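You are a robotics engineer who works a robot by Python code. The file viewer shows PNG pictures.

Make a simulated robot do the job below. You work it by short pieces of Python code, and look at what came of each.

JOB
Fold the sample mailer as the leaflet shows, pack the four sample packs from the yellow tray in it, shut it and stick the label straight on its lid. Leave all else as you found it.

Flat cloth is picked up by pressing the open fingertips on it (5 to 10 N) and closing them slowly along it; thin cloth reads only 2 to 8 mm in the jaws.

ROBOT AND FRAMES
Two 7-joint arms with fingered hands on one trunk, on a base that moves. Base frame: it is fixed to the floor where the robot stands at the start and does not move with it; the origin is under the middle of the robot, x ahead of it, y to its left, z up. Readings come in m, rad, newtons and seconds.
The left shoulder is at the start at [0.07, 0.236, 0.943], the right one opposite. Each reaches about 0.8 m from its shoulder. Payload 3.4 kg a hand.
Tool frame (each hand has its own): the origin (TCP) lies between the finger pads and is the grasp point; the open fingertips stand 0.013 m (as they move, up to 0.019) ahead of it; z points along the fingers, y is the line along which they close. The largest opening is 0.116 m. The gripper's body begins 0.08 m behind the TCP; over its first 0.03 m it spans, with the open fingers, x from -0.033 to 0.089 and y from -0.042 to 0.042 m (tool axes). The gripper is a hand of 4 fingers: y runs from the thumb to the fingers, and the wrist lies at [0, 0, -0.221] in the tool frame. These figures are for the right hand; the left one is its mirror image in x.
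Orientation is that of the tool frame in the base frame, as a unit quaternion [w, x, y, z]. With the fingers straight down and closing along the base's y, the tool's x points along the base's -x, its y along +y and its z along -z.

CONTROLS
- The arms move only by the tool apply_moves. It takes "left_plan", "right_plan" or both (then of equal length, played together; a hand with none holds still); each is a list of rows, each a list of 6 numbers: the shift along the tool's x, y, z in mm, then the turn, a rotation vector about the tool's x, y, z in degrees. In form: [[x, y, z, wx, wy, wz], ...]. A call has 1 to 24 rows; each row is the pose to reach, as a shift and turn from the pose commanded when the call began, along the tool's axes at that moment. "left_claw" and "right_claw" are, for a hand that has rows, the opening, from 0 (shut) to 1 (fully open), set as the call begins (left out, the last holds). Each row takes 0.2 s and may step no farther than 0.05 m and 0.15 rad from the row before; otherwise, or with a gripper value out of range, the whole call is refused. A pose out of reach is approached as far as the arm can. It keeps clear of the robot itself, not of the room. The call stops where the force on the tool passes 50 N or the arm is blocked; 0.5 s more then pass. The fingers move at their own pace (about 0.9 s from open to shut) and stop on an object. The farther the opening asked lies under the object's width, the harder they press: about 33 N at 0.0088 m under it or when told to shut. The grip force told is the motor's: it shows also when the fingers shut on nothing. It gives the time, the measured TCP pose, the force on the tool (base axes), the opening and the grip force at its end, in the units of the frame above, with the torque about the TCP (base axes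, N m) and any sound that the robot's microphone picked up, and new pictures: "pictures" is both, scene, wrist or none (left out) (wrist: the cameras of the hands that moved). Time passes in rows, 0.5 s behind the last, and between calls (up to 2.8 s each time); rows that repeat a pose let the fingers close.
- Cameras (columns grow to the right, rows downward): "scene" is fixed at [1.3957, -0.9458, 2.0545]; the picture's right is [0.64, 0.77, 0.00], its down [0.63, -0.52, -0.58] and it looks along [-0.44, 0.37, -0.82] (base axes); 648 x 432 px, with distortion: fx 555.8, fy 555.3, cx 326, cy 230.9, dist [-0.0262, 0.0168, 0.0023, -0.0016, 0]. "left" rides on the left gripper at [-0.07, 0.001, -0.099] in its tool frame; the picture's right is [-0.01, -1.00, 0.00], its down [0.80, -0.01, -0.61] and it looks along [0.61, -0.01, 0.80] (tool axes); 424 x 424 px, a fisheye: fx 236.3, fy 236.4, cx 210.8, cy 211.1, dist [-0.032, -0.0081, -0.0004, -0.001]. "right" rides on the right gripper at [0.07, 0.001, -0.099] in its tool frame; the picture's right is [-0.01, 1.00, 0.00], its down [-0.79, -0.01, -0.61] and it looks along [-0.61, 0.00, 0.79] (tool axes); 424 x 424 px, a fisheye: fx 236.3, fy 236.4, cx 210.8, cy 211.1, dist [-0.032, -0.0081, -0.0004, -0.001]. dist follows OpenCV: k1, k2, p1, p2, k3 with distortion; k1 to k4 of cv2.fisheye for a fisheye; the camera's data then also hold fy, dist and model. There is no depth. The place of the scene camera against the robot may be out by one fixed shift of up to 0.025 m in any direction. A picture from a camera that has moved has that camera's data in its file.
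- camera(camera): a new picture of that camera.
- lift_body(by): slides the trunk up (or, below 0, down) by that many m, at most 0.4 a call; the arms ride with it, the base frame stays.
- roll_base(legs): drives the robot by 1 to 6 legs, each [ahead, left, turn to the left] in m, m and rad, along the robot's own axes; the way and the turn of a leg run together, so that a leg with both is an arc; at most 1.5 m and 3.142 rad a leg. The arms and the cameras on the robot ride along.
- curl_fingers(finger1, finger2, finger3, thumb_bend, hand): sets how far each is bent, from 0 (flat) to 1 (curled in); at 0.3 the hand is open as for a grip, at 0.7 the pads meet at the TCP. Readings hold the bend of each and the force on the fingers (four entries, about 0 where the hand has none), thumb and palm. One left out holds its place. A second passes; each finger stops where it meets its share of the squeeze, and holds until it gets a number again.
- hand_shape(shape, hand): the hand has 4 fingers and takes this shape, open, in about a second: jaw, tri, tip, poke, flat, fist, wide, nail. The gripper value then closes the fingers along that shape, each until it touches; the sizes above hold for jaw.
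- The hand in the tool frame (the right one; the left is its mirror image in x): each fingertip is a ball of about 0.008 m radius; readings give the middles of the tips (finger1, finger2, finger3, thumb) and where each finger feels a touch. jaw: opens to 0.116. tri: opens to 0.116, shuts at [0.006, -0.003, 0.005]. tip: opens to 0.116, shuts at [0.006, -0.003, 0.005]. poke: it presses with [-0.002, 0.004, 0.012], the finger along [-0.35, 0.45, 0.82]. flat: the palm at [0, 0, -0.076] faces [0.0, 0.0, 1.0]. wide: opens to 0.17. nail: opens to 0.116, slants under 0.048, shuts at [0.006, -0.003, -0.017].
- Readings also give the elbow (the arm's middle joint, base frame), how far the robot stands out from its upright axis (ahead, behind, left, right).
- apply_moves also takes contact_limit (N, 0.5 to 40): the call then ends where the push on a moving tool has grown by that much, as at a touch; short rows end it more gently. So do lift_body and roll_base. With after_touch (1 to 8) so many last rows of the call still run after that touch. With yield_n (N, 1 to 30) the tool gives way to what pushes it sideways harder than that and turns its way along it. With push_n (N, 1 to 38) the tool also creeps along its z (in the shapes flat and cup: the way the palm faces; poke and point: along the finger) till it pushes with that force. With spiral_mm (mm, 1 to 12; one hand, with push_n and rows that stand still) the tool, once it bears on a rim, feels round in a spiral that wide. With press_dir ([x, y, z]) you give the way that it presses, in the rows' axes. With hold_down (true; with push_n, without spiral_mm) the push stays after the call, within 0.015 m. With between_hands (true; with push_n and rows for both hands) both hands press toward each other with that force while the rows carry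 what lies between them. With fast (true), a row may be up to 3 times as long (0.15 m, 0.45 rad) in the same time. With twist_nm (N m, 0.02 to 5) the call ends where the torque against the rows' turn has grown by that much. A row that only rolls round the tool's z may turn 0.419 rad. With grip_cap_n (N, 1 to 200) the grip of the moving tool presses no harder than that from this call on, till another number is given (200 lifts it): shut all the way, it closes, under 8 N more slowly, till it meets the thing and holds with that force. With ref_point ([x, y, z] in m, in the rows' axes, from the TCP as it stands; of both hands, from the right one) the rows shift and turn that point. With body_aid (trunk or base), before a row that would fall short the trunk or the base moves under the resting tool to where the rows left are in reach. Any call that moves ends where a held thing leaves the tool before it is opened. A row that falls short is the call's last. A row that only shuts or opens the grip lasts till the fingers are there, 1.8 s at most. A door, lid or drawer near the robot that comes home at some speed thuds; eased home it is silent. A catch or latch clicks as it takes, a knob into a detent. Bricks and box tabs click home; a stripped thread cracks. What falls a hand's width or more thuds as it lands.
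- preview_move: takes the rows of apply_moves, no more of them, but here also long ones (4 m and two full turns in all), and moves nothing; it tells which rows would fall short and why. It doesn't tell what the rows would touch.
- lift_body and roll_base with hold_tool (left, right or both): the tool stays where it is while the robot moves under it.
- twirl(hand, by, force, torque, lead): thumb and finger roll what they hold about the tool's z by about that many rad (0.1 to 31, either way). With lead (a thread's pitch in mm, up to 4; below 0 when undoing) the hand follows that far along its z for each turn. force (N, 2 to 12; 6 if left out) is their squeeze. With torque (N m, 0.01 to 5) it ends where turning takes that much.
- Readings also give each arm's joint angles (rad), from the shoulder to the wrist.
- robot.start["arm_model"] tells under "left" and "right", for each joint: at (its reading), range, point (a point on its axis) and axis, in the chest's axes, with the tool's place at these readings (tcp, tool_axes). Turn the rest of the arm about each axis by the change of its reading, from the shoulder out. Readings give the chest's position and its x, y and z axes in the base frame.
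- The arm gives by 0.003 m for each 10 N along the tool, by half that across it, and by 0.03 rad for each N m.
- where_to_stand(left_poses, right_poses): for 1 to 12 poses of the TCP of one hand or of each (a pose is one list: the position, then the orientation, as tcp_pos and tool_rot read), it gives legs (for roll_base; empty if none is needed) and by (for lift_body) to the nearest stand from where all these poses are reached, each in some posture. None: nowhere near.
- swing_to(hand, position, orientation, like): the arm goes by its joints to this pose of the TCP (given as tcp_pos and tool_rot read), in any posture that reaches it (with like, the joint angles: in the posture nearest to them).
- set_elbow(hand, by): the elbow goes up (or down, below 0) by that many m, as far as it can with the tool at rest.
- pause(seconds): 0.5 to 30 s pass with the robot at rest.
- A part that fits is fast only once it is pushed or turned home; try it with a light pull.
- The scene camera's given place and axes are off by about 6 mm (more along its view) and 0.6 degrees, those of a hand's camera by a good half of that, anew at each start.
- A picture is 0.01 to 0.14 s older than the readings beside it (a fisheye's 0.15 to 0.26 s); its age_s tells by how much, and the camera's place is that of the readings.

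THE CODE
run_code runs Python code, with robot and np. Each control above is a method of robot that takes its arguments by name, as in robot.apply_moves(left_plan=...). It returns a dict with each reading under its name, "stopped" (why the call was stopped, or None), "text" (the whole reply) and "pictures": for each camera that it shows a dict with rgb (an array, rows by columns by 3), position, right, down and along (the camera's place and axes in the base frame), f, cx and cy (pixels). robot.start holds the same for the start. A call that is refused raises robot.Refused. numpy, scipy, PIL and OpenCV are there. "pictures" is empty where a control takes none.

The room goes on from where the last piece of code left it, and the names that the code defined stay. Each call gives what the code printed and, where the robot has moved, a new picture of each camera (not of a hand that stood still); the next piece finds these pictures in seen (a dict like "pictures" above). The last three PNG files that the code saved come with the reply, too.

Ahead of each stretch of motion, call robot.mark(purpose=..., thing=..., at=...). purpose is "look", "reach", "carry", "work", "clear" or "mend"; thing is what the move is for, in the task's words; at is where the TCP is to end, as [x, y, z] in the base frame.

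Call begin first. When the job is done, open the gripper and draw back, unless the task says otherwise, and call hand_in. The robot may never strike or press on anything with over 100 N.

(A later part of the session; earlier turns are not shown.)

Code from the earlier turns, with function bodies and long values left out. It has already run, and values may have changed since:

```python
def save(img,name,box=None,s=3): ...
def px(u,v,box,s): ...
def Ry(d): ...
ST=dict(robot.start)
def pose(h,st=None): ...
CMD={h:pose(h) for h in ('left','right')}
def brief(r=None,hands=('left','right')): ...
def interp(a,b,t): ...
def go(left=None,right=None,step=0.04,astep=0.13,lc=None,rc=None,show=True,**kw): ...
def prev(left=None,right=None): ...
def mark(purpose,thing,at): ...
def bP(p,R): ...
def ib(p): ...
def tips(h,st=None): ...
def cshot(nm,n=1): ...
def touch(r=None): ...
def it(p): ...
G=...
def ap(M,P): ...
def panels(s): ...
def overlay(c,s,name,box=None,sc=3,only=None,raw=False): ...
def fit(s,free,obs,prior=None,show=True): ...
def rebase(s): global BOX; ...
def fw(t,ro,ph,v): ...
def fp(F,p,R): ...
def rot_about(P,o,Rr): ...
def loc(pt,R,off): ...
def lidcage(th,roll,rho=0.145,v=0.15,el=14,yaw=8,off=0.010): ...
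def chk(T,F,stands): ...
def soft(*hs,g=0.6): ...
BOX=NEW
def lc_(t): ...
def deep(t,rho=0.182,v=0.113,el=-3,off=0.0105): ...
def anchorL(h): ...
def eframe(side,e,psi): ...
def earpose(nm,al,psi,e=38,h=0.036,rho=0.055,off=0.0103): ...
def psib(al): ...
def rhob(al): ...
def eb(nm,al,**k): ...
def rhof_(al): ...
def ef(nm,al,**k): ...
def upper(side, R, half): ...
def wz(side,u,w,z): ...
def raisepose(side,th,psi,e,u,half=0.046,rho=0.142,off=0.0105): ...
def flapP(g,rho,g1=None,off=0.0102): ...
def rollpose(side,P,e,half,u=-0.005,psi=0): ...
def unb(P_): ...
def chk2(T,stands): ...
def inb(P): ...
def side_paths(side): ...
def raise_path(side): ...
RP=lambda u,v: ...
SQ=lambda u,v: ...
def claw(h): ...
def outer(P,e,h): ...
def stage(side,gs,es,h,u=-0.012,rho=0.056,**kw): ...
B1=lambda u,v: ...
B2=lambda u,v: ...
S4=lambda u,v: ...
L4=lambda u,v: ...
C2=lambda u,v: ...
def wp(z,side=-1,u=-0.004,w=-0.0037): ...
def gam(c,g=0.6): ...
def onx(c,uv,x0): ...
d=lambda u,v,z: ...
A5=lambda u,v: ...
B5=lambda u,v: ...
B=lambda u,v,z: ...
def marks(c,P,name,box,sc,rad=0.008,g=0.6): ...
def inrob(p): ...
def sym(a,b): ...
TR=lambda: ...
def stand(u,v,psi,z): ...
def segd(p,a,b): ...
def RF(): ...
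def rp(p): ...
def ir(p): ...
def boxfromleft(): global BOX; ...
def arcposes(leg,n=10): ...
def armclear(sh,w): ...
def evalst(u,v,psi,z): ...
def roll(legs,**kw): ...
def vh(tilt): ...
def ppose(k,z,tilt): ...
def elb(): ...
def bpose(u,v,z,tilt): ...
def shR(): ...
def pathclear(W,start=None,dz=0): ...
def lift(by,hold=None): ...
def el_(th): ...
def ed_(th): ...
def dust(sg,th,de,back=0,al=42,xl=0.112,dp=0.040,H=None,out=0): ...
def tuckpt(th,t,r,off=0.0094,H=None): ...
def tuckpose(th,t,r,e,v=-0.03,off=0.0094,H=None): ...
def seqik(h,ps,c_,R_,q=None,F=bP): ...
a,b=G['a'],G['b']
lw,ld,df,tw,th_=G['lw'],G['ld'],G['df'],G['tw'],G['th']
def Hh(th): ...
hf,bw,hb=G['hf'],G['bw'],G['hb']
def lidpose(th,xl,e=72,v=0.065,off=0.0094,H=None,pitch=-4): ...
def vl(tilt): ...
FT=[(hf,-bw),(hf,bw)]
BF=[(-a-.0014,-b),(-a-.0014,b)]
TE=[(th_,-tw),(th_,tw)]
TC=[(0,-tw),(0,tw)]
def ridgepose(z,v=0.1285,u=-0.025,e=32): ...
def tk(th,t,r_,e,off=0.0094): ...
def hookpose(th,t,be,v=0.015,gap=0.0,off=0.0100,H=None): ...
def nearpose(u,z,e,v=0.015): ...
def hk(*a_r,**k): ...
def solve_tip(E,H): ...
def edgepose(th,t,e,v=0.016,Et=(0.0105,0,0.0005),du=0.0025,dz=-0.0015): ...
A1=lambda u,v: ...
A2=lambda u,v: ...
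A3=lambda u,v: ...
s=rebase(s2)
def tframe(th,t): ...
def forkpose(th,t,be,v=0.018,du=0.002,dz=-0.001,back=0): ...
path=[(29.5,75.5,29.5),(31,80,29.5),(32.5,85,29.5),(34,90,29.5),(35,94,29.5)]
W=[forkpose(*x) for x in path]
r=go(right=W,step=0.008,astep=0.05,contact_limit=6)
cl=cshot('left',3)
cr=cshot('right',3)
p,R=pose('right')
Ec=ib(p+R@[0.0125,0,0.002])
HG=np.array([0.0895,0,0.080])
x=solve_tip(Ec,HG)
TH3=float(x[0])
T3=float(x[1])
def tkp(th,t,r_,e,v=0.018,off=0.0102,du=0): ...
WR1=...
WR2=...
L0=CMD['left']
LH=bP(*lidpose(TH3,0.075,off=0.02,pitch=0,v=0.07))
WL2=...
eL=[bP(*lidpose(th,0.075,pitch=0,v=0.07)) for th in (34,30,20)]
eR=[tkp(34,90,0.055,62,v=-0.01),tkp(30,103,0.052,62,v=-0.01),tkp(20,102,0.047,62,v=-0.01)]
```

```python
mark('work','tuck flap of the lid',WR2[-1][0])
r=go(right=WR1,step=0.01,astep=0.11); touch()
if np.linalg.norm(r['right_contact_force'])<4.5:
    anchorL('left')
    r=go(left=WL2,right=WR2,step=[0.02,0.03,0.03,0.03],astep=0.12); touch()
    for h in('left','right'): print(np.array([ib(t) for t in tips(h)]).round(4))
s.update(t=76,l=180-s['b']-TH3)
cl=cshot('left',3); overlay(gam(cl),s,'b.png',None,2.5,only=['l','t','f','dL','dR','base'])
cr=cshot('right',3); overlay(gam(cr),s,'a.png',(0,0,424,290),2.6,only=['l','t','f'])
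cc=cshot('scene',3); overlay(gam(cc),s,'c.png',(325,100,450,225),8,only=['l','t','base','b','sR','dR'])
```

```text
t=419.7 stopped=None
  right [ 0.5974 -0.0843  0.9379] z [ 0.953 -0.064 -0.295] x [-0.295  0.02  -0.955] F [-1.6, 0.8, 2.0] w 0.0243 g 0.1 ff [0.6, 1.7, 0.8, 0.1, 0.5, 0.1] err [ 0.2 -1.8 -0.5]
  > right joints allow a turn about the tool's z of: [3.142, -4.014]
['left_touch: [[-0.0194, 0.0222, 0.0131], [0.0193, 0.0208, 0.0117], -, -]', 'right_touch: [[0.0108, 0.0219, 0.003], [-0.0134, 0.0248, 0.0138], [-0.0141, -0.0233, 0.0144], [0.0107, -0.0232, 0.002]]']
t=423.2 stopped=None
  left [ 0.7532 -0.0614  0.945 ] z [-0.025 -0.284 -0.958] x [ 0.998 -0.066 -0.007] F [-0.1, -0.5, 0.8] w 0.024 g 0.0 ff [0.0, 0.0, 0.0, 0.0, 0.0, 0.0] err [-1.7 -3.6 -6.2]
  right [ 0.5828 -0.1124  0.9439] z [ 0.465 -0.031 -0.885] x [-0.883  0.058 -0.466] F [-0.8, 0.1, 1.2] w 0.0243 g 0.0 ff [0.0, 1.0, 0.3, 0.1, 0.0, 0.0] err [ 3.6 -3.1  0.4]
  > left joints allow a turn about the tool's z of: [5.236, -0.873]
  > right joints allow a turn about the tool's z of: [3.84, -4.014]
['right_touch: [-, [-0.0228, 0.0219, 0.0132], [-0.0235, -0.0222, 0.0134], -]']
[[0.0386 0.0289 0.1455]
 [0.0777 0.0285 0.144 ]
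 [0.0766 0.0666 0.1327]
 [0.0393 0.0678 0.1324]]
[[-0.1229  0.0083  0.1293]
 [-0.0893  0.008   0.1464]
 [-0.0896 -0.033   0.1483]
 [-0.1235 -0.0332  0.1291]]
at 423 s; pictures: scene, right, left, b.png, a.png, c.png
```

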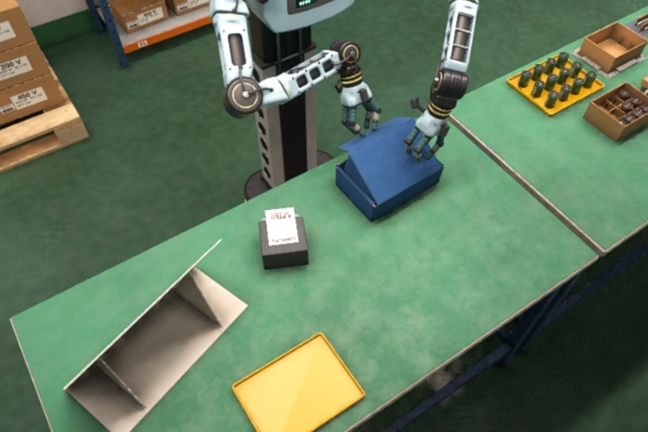

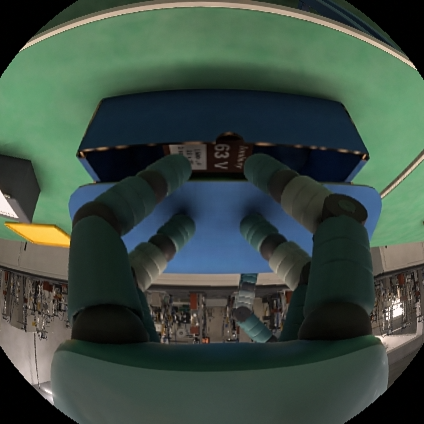

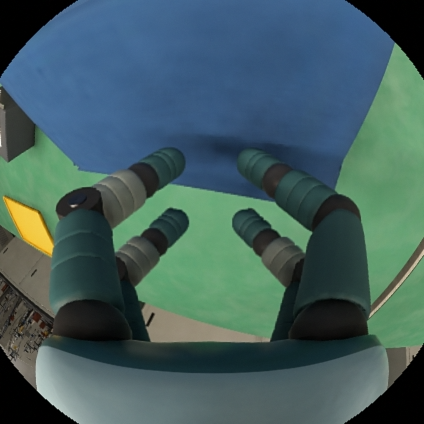

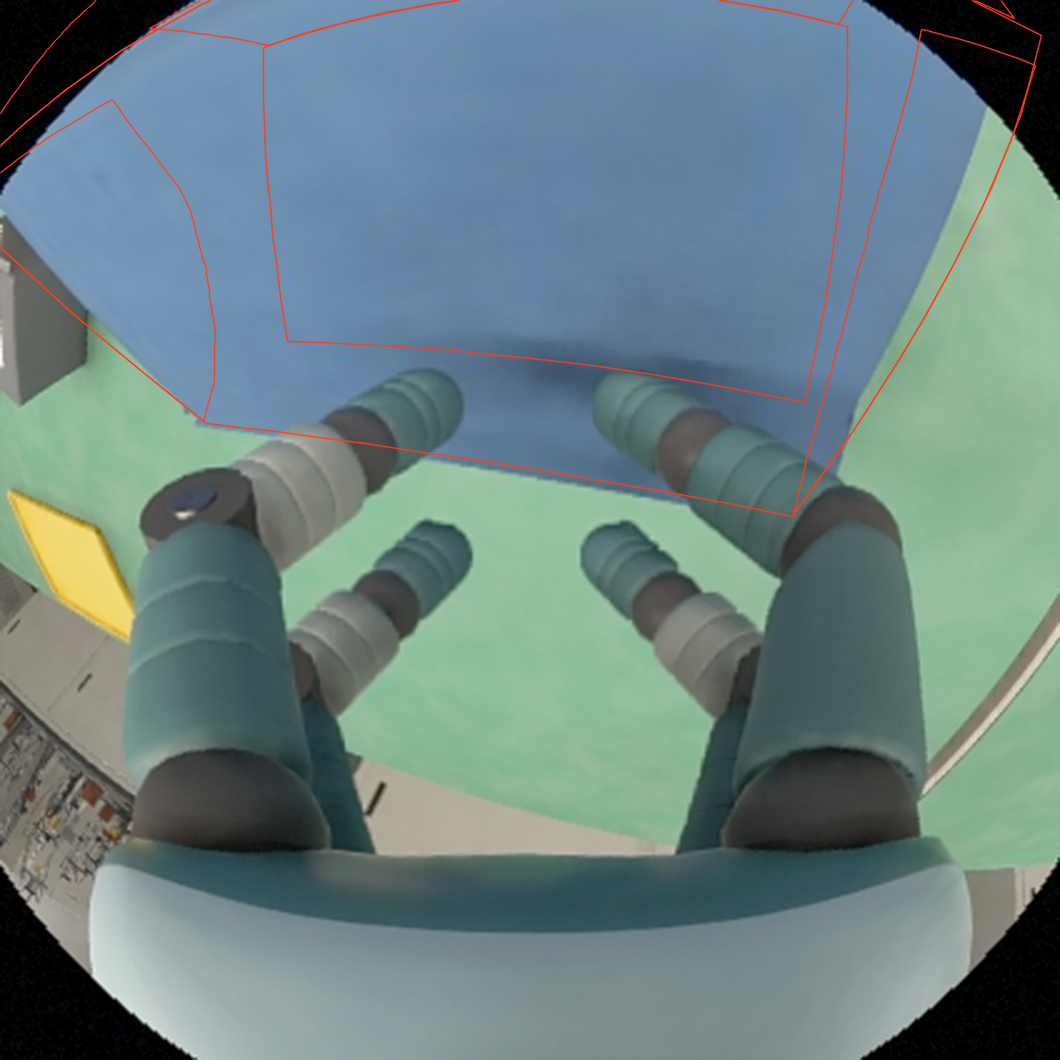

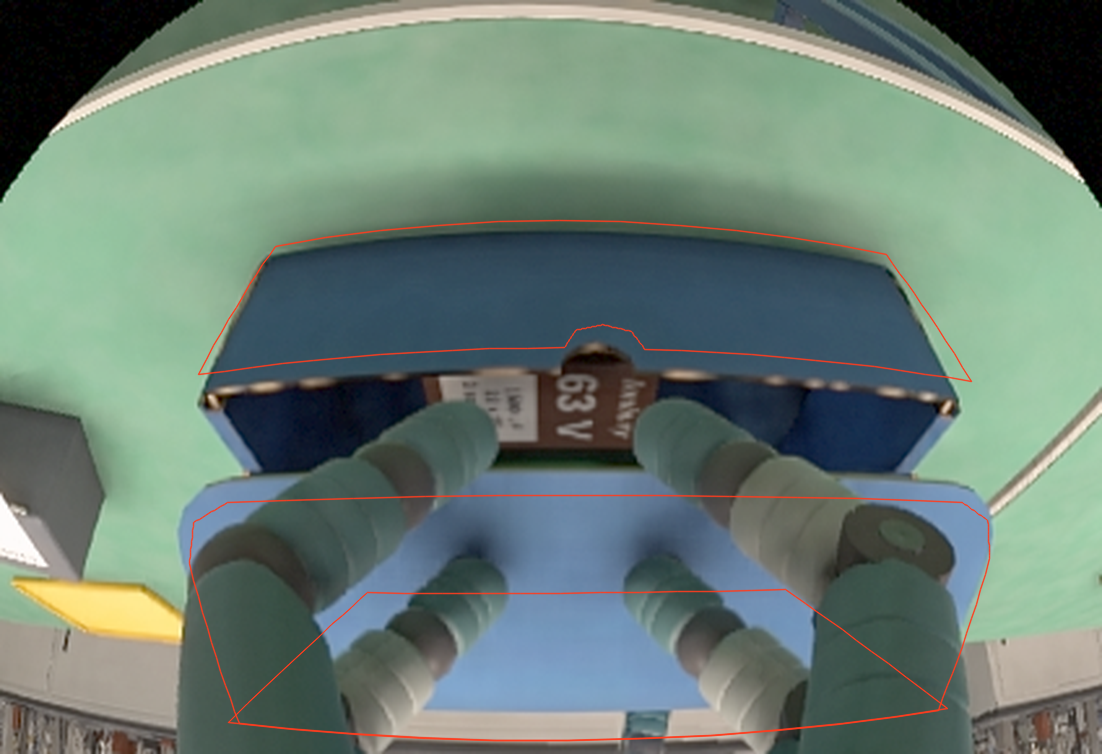

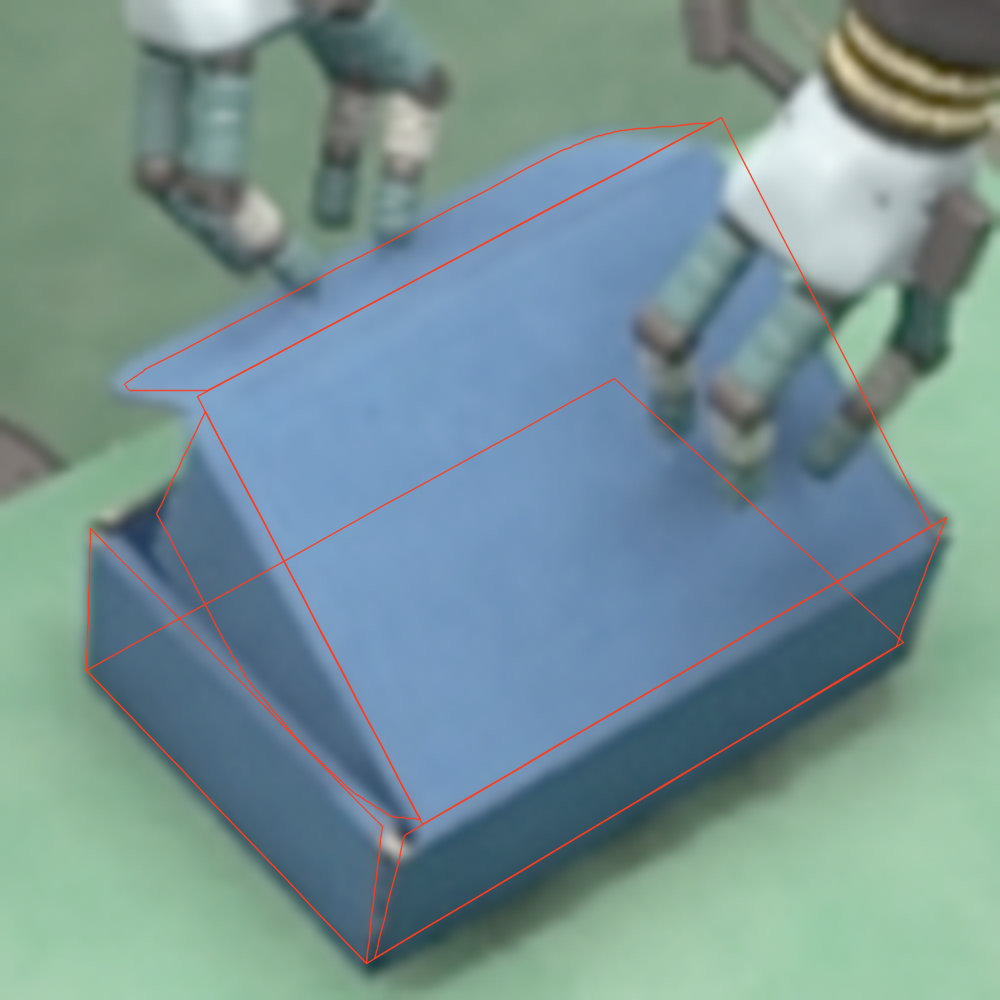

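```python
A1=lambda u,v:px(u,v,(0,0),2.6); A2=lambda u,v:px(u,v,(0,0),2.5); A3=lambda u,v:px(u,v,(325,100),8)
obs=[(cr,'f',FT,A1(310,381)),(cr,'f',FT,A1(690,375)),(cr,'f',FT,A1(830,386)),(cr,'f',(hf,bw),A1(208,392)),(cr,'f',(hf,-bw),A1(952,400)),(cr,'f',(hf-0.011,0),A1(598,345)),
(cr,'base',(-a-.001,-bw),A1(270,256)),(cr,'base',BF,A1(580,231)),(cr,'base',(-a-.001,bw),A1(886,266)),
(cr,'t',TE,A1(560,468)),(cr,'t',TE,A1(920,478)),(cr,'t',TC,A1(560,711)),
(cl,'l',[(0,lw),(ld,lw)],A2(985,110)),(cl,'l',[(0,lw),(ld,lw)],A2(900,315)),(cl,'l',[(0,-lw),(ld,-lw)],A2(40,255)),(cl,'l',[(0,-lw),(0,lw)],A2(560,480)),
(cc,'base',(a,-b),A3(370,975)),(cc,'base',(-a,-b),A3(87,673)),(cc,'base',(a,b),A3(905,657)),(cc,'l',(ld,-lw),A3(185,412)),(cc,'l',(ld,lw),A3(712,143)),(cc,'l',(0,-lw),A3(415,843)),(cc,'b',(hb,bw),A3(945,535))]
s2=fit(s,['u','v','yaw','f','b','l','t'],obs)
s=rebase(s2); s['dL']=89; Pn=panels(s)
for k,xy in [('l',(0,0)),('l',(ld,0)),('t',(th_,0)),('f',(hf,0))]: print(k,xy,ib(ap(Pn[k][0],[xy[0],xy[1],0])).round(4))
TH4=180-s['b']-s['l']; print('theta',TH4); HG=ib(ap(Pn['l'][0],[0,0,0]))
for h in('left','right'): print(np.array([ib(t) for t in tips(h)]).round(4))
p,R=pose('right'); print([None if t is None else ib(p+R@np.array(t)).round(4) for t in ST['right_touch']]); print(tuckpt(TH4,s['t'],0.052,off=0.0014))
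print(ib(CMD['left'][0]+CMD['left'][1]@[-0.019,-0.019,0.004]), HG+0.07*el_(TH4)-0.0094*ed_(TH4))
```

```text
{'u': 0.0063, 'v': -0.002, 'yaw': -0.6753, 'f': 85.4175, 'b': 87.6031, 'l': 60.2656, 't': 65.7196}
res [-0.  -0.  -0.2 -1.  -0.1  0.9  0.6 -0.4  0.7  1.9 -1.1  0.3 -2.9 -0.3  0.3 -0.3  0.7  0.2 -0.3  1.6 -0.3 -0.3  0.1  0.6  0.7  0.8  0.2 -0.2 -0.8 -0.2 -1.3
  0.2 -1.7  0.2 -1.2]
l (0, 0) [0.0867 0.     0.0801]
l (0.1638, 0) [-0.052   0.      0.1672]
t (0.0725, 0) [-0.1124  0.      0.1271]
f (0.079, 0) [-0.0897  0.      0.0797]
theta 32.131360519852755
[[0.032  0.0313 0.1455]
 [0.0711 0.0313 0.144 ]
 [0.0695 0.0695 0.1327]
 [0.0322 0.0702 0.1324]]
[[-0.1293  0.0088  0.1293]
 [-0.0957  0.0089  0.1464]
 [-0.0955 -0.0321  0.1483]
 [-0.1294 -0.0327  0.1291]]
[None, array([-0.0888,  0.0101,  0.1414]), array([-0.0876, -0.034 ,  0.1415]), None]
[-0.0961  0.      0.1396]
[0.0332 0.0724 0.1401] [0.0324 0.     0.1253]
at 423 s; pictures: none, as the robot has not moved
```

```python
def lp(th,xl=0.062,off=0.0100,v=0.058,du=0):
    p,R=lidpose(th,xl,off=off,pitch=0,v=v); return bP(p+[du,0,0],R)
pathR=[(32,67,0.049,0.0,0),(32,72,0.053,0.010,-0.001),(31.5,80,0.052,0.014,0),(31,88,0.0505,0.014,0.001),(30.5,96,0.049,0.014,0.002),(30,104,0.0475,0.014,0.003)]
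WR=[tkp(th,t,r_,62,v=v,du=du) for th,t,r_,v,du in pathR]
WL=[lp(32,off=0.014),lp(32,off=0.0105),lp(31.5),lp(31),lp(30.5),lp(30)]
prev(left=WL+[lp(20),lp(10),lp(0)],right=WR+[tkp(20,102,0.045,62,v=0.014)]*3)
mark('work','tuck flap of the lid',WR[-1][0])
r=go(left=WL,right=WR,step=0.012); touch()
for h in('left','right'): print(np.array([ib(t) for t in tips(h)]).round(4))
s.update(t=104,l=180-s['b']-30)
cr=cshot('right',3); overlay(gam(cr),s,'a.png',(0,0,424,290),2.6,only=['l','t','f'])
cc=cshot('scene',3); overlay(gam(cc),s,'c.png',(325,100,450,225),8,only=['l','t','base','b','sR','dR'])
```

```text
every row is in reach
left fingertips at the last pose, as now bent (base frame): [[0.724, -0.092, 0.898], [0.761, -0.095, 0.897], [0.764, -0.057, 0.886], [0.728, -0.054, 0.886]]
right fingertips at the last pose, as now bent (base frame): [[0.587, -0.067, 0.877], [0.62, -0.07, 0.895], [0.616, -0.111, 0.896], [0.583, -0.109, 0.877]]
t=425.3 stopped=None
  left [ 0.7569 -0.0752  0.9268] z [-0.034 -0.282 -0.959] x [ 0.996 -0.086 -0.01 ] F [2.0, -0.2, 1.1] w 0.0235 g 0.1 ff [0.0, 0.0, 0.0, 0.0, 1.6, 0.0] err [-1.5 -2.5 -4.2]
  right [ 0.608  -0.0894  0.9158] z [ 0.469 -0.033 -0.883] x [-0.88   0.066 -0.47 ] F [-3.2, -0.4, 1.2] w 0.0246 g 0.2 ff [0.1, 3.0, 0.0, 0.0, 0.1, 0.0] err [ 2.5 -1.4 -0.4]
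  > left joints allow a turn about the tool's z of: [5.236, -0.873]
  > right joints allow a turn about the tool's z of: [3.491, -3.84]
['left_touch: [-, -, -, [-0.0247, -0.0211, 0.0143]]', 'right_touch: [-, [-0.0231, 0.0224, 0.0129], -, -]']
[[0.0363 0.0182 0.1273]
 [0.0754 0.0175 0.1257]
 [0.0746 0.0557 0.1145]
 [0.0367 0.0575 0.1153]]
[[-0.1057  0.0338  0.1012]
 [-0.0728  0.0333  0.1201]
 [-0.0723 -0.0074  0.1202]
 [-0.1062 -0.0077  0.1009]]
at 425 s; pictures: scene, right, left, a.png, c.png
```

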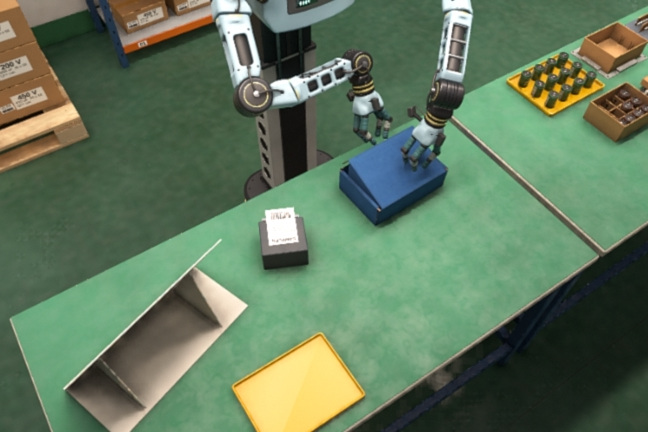

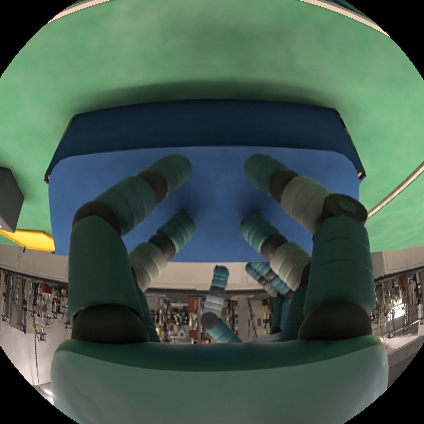

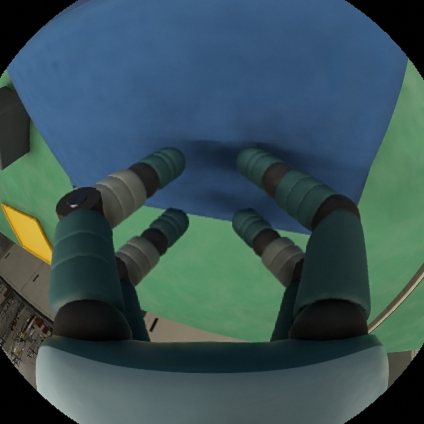

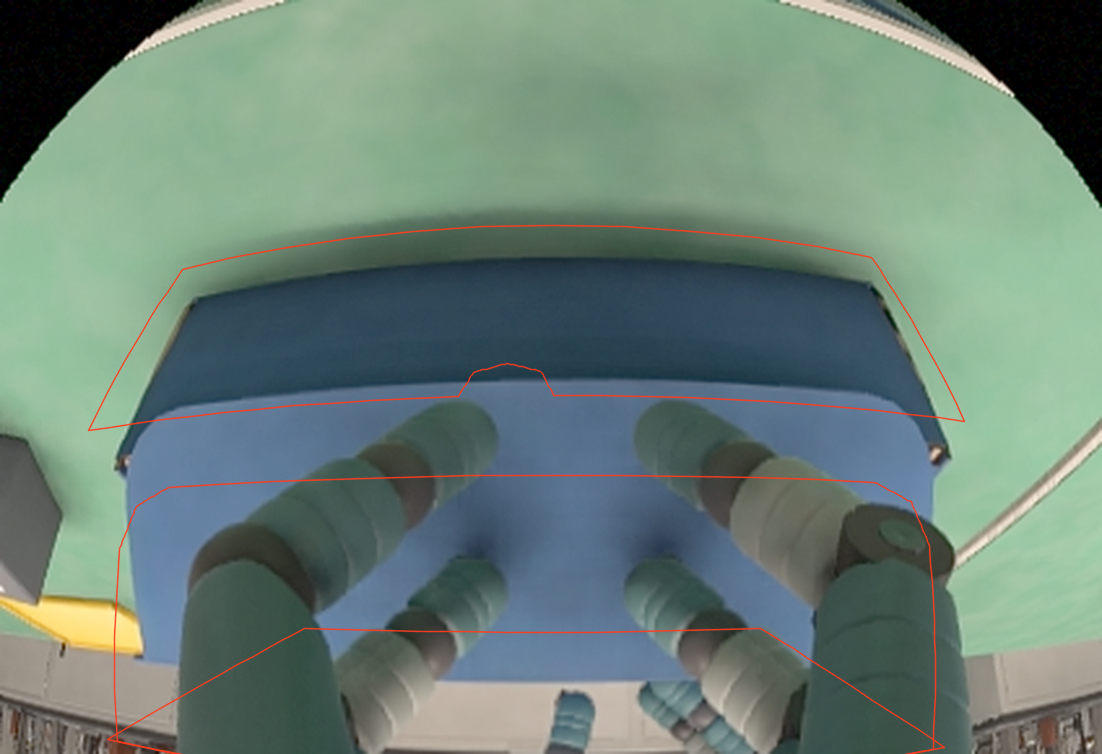

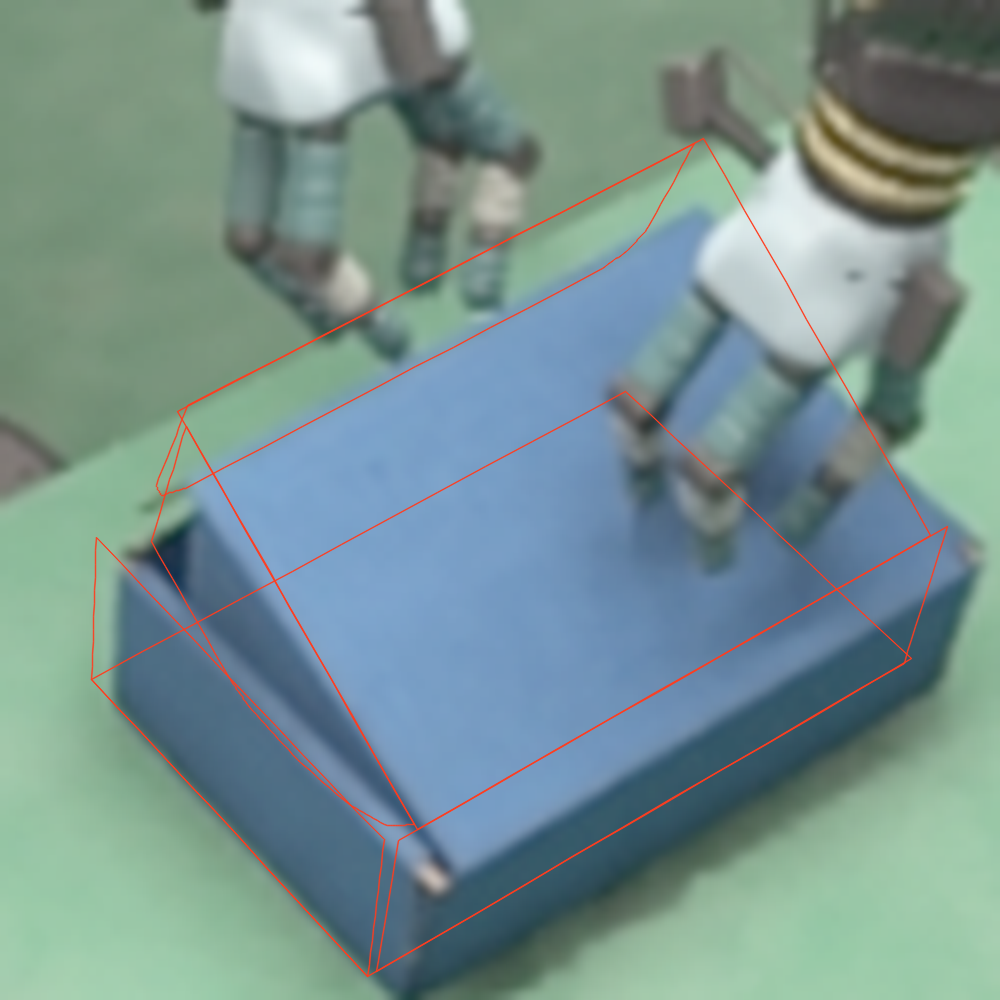

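```python
import inspect
cc=cshot('scene',4); cr=cshot('right',2); cl=cshot('left',2)
save(cc['rgb'],'s.png',(325,100,450,225),8)
save(cr['rgb'],'r.png',None,2.6)
save(cl['rgb'],'l.png',None,2.6)
print(G); print(FT,BF,TE,TC)
for h in ('left','right'): print(h, ib(pose(h)[0]).round(4))
```

```text
{'a': 0.0834, 'b': 0.1286, 'hf': 0.079, 'hb': 0.0792, 'bw': 0.1249, 'e': 0.0801, 'sw': 0.0785, 'st': 0.0075, 'si': 0.0748, 'ai': 0.08, 'ld': 0.1638, 'lw': 0.117, 'df': 0.069, 'th': 0.0725, 'tw': 0.1127}
[(0.079, -0.1249), (0.079, 0.1249)] [(-0.0848, -0.1286), (-0.0848, 0.1286)] [(0.0725, -0.1127), (0.0725, 0.1127)] [(0, -0.1127), (0, 0.1127)]
left [0.0558 0.0386 0.1253]
right [-0.0916  0.0128  0.1143]
at 425 s; pictures: s.png, r.png, l.png
```

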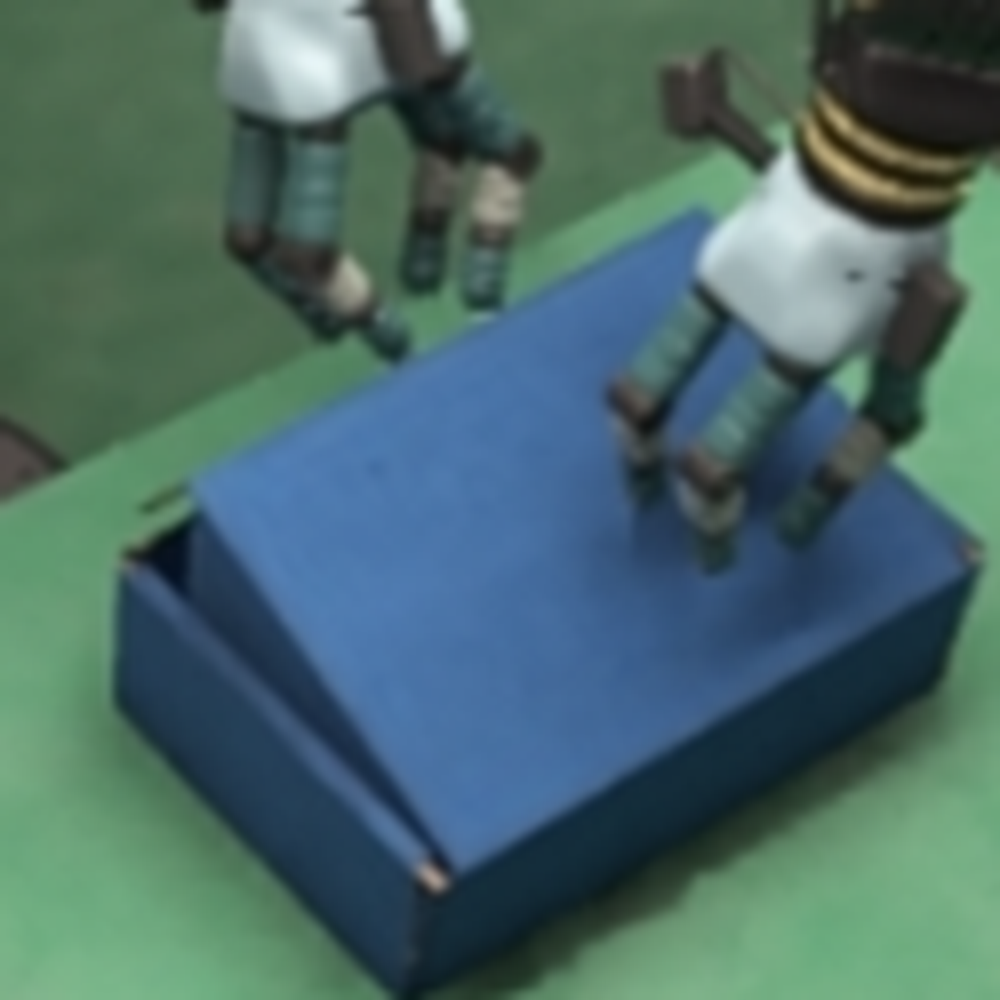

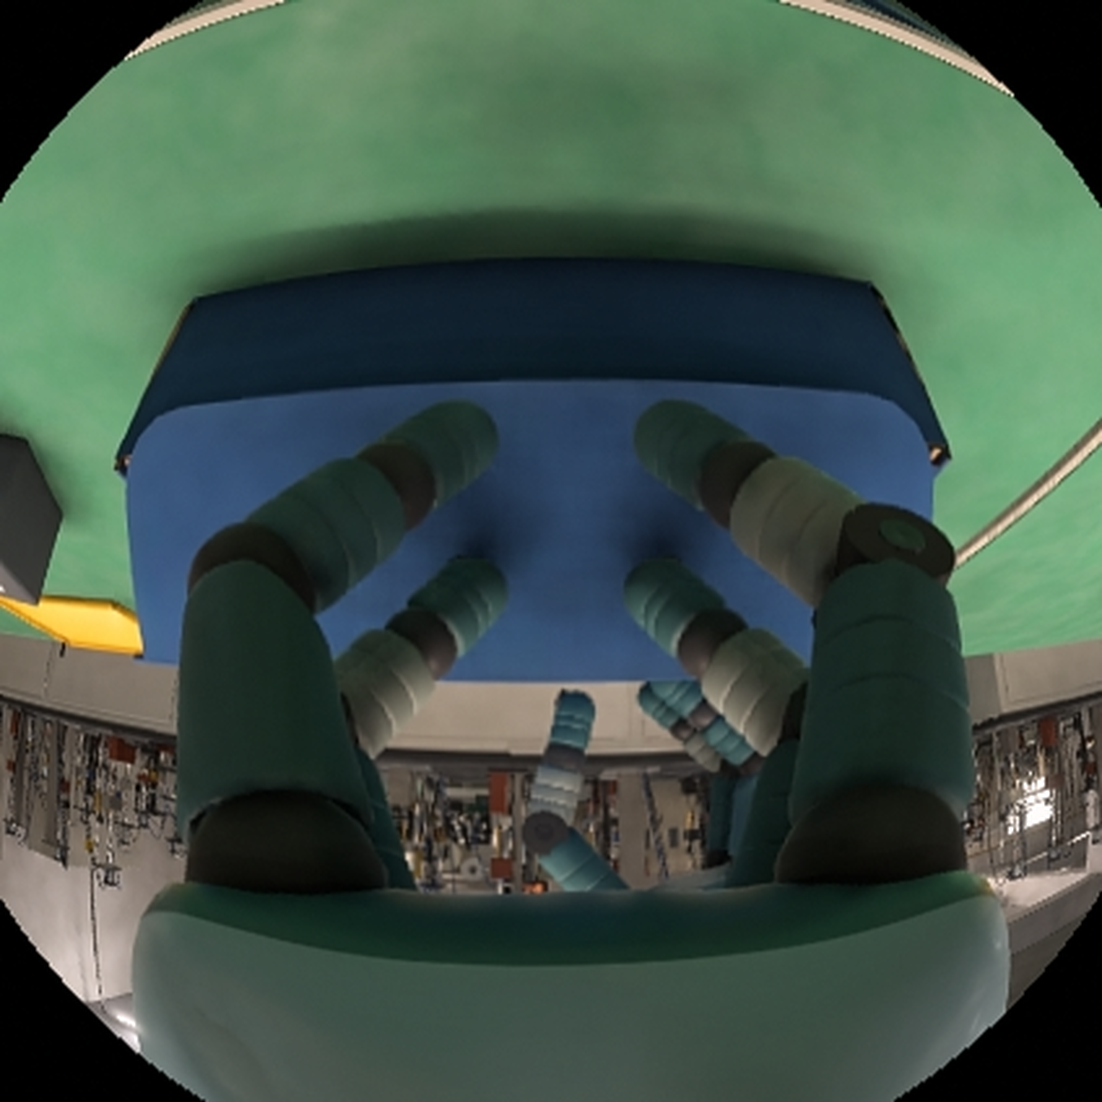

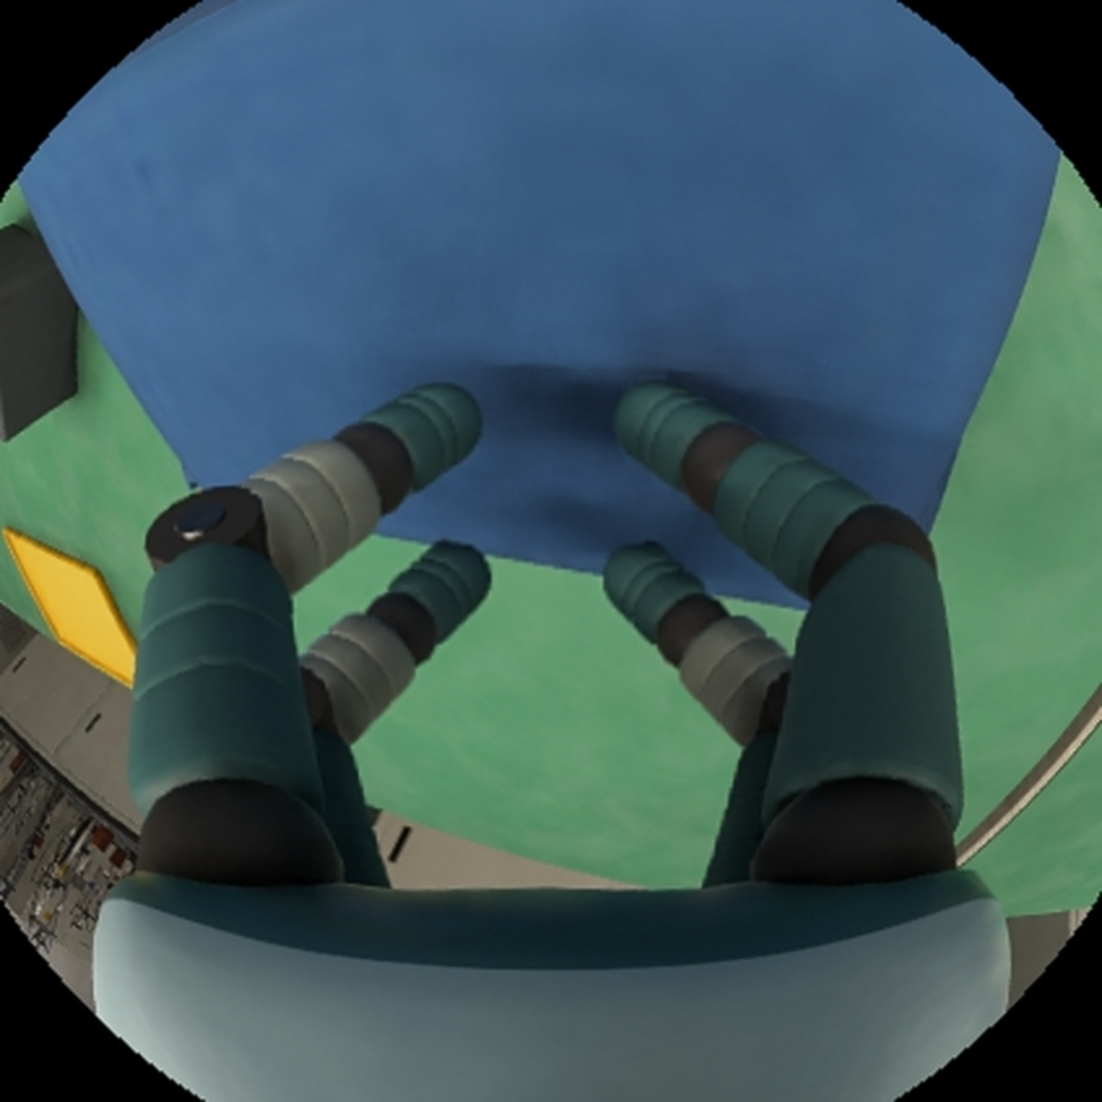

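```python
S=lambda u,v: px(u,v,(325,100),8); Rr=lambda u,v: px(u,v,(0,0),2.6)
s0=dict(s); s0.update(u=0.015,l=70,t=78)
obs=[(cc,'base',(-a,-b),S(115,705)),(cc,'base',(a,b),S(940,690)),(cc,'l',(ld,lw*1),S(190,487)),(cc,'l',(ld,-lw),S(703,208)),(cc,'l',(0,lw),S(455,875)),
 (cr,'base',(-0.0848,-b),Rr(195,300)),(cr,'base',(-0.0848,b),Rr(873,285)),(cr,'base',BF,Rr(560,257)),
 (cr,'t',TE,Rr(560,379)),(cr,'t',TE,Rr(300,394)),(cr,'t',TE,Rr(800,388)),(cr,'t',TC,Rr(560,681)),(cr,'t',TC,Rr(160,660))]
P=panels(s0); print([ib(ap(P['l'][0],[ld,lw,0])).round(3)])
```

```text
[array([-0.05 ,  0.117,  0.143])]
at 425 s; pictures: none, as the robot has not moved
```

```python
obs=[(cc,'base',(-a,-b),S(115,705)),(cc,'base',(a,b),S(940,690)),(cc,'l',(ld,-lw),S(190,487)),(cc,'l',(ld,lw),S(703,208)),(cc,'l',(0,-lw),S(455,875)),
 (cr,'base',(-0.0848,-b),Rr(195,300)),(cr,'base',(-0.0848,b),Rr(873,285)),(cr,'base',BF,Rr(560,257)),
 (cr,'t',TE,Rr(560,379)),(cr,'t',TE,Rr(300,394)),(cr,'t',TE,Rr(800,388)),(cr,'t',TC,Rr(560,681)),(cr,'t',TC,Rr(160,660))]
s1=fit(s0,['u','v','yaw','l','t','b'],obs)
overlay(cc,s1,'s.png',(325,100,450,225),8)
overlay(cr,s1,'r.png',None,2.6)
overlay(cl,s1,'l.png',None,2.6)
print(180-s1['b']-s1['l'])
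```

```text
{'u': 0.016, 'v': 0.002, 'yaw': 0.55, 'l': 75.8689, 't': 68.7532, 'b': 84.5597}
res [ 0.8  0.2  0.4 -1.3  0.4 -0.9  0.6 -0.6  0.9 -1.1 -1.  -0.6 -1.  -0.2 -0.6 -0.5  0.4 -0.2  0.9 -0.3]
19.57145612995771
at 425 s; pictures: s.png, r.png, l.png
```

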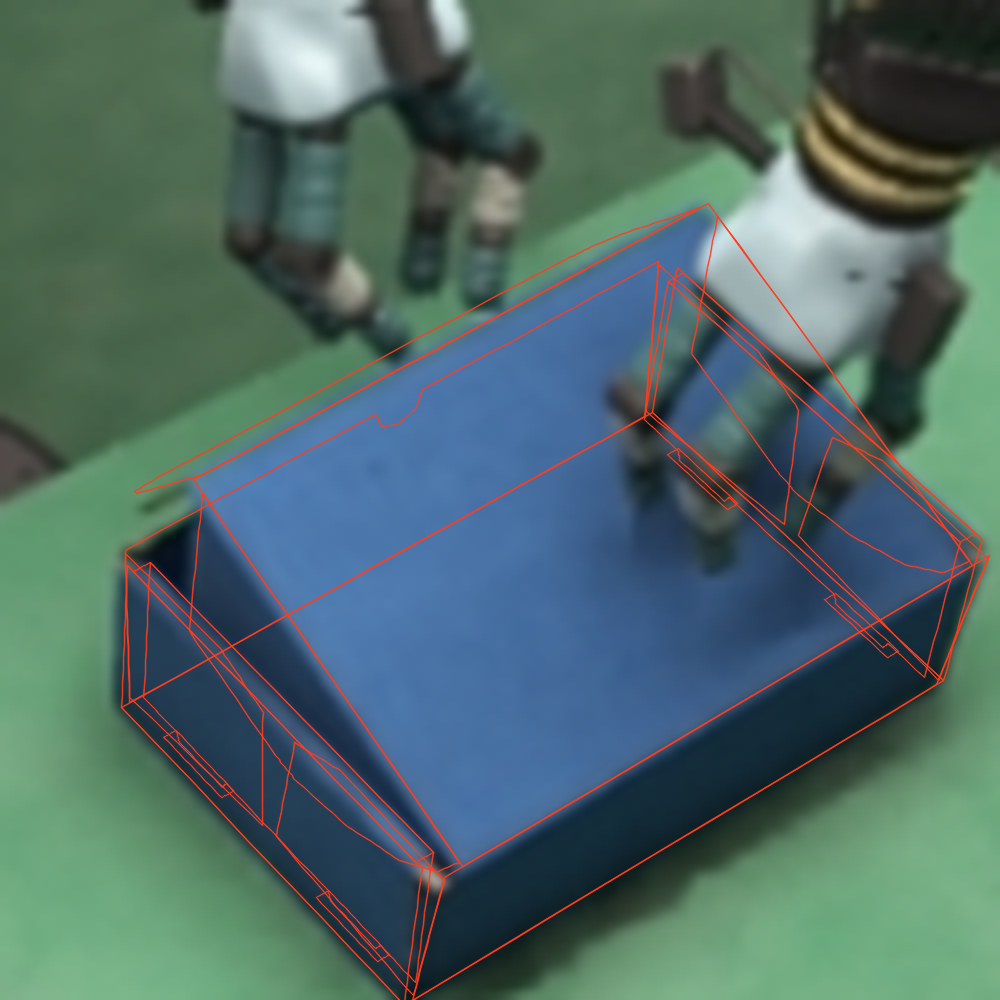

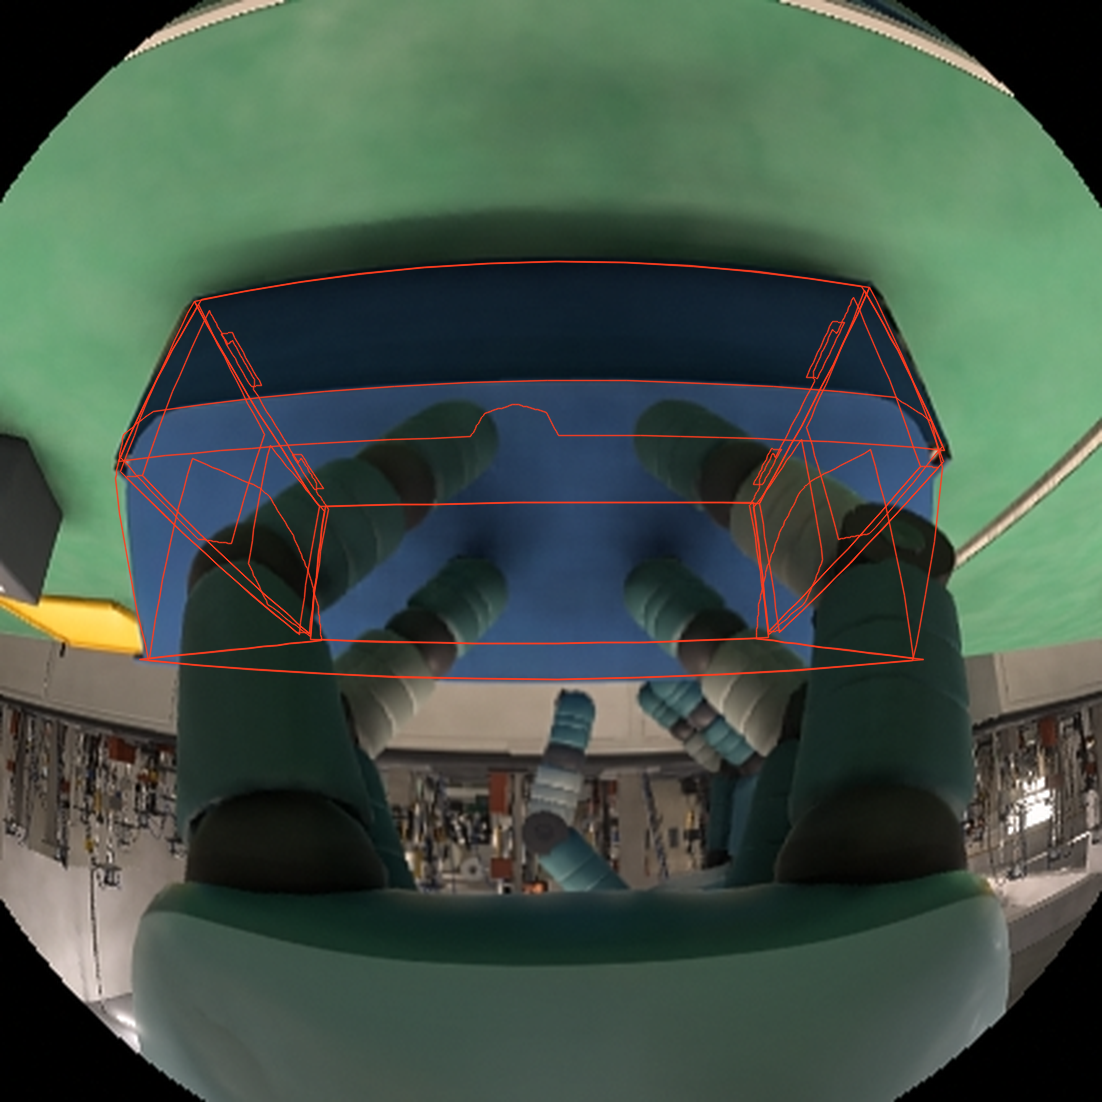

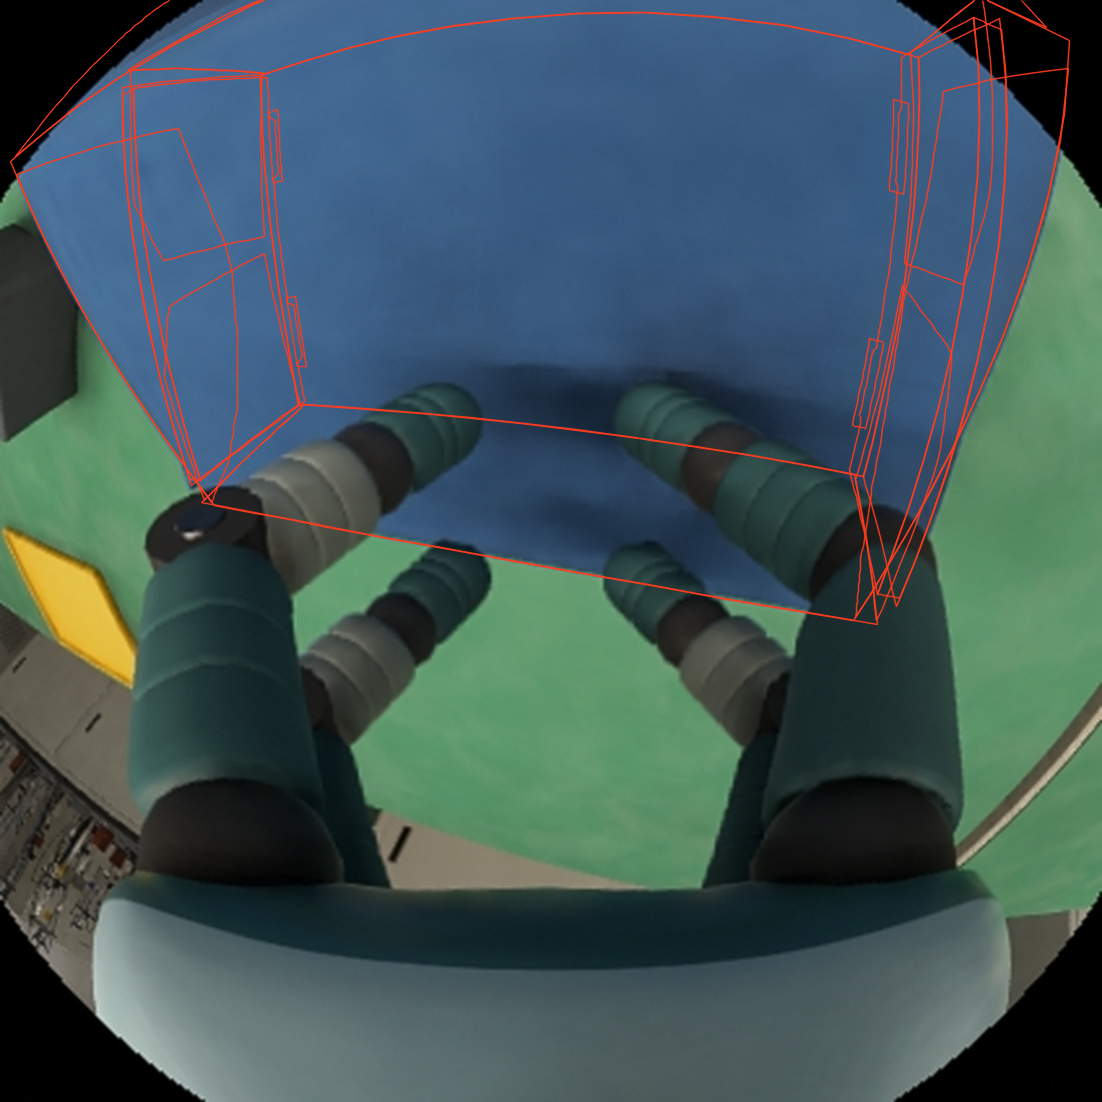

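```python
s=rebase(s1); print(BOX, it(BOX['c']).round(4))
HG=np.array([0.0900,0,0.080])
def farpose(u,z,e,v=0.012): return bP(*loc([u,v,z],vh(90-e),[-0.019,0,0.005]))
def backpose(u,z,e=83,v=0.015,pitch=0): return bP(*loc([u,v,z],Ry(pitch)@eframe(1,e,0),[-0.019,0,0.003]))
print('L tips',np.array([ib(p) for p in tips('left')]).round(4)); print('R tips',np.array([ib(p) for p in tips('right')]).round(4))
Lw=[backpose(0.050,0.128,75,0.030),backpose(0.105,0.110,82,0.018),backpose(0.108,0.075,83),backpose(0.1025,0.062,83)]
Rw=[farpose(-0.108,0.135,66),farpose(-0.140,0.120,72),farpose(-0.143,0.095,77),farpose(-0.138,0.078,78)]
prev(left=Lw,right=Rw+[]) 
```

```text
{'c': array([ 0.7144, -0.1085,  0.8015]), 'yaw': np.float64(-3.9513747274287656)} [-0.0057 -0.0331  0.    ]
L tips [[0.0205 0.016  0.1273]
 [0.0596 0.0149 0.1257]
 [0.0591 0.0531 0.1145]
 [0.0213 0.0553 0.1153]]
R tips [[-0.1214  0.033   0.1012]
 [-0.0884  0.0322  0.1201]
 [-0.0884 -0.0085  0.1202]
 [-0.1223 -0.0085  0.1009]]
left hand would fall short: row 2, 3, 4 (row 2: the arm is stretched; short by 0.036 m and 0.087 rad; no clear posture reaches the last pose from here; it does with the base 0.1 m ahead and 0.0 to the left and the trunk moved by -0.15; with body_aid the robot looks for a place from which the rows are in reach)
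left fingertips at the last pose, as now bent (base frame): [[0.815, -0.121, 0.859], [0.853, -0.124, 0.857], [0.856, -0.084, 0.853], [0.818, -0.082, 0.854]]
right fingertips at the last pose, as now bent (base frame): [[0.544, -0.065, 0.872], [0.581, -0.068, 0.881], [0.578, -0.109, 0.881], [0.541, -0.107, 0.872]]
at 425 s; pictures: scene
```

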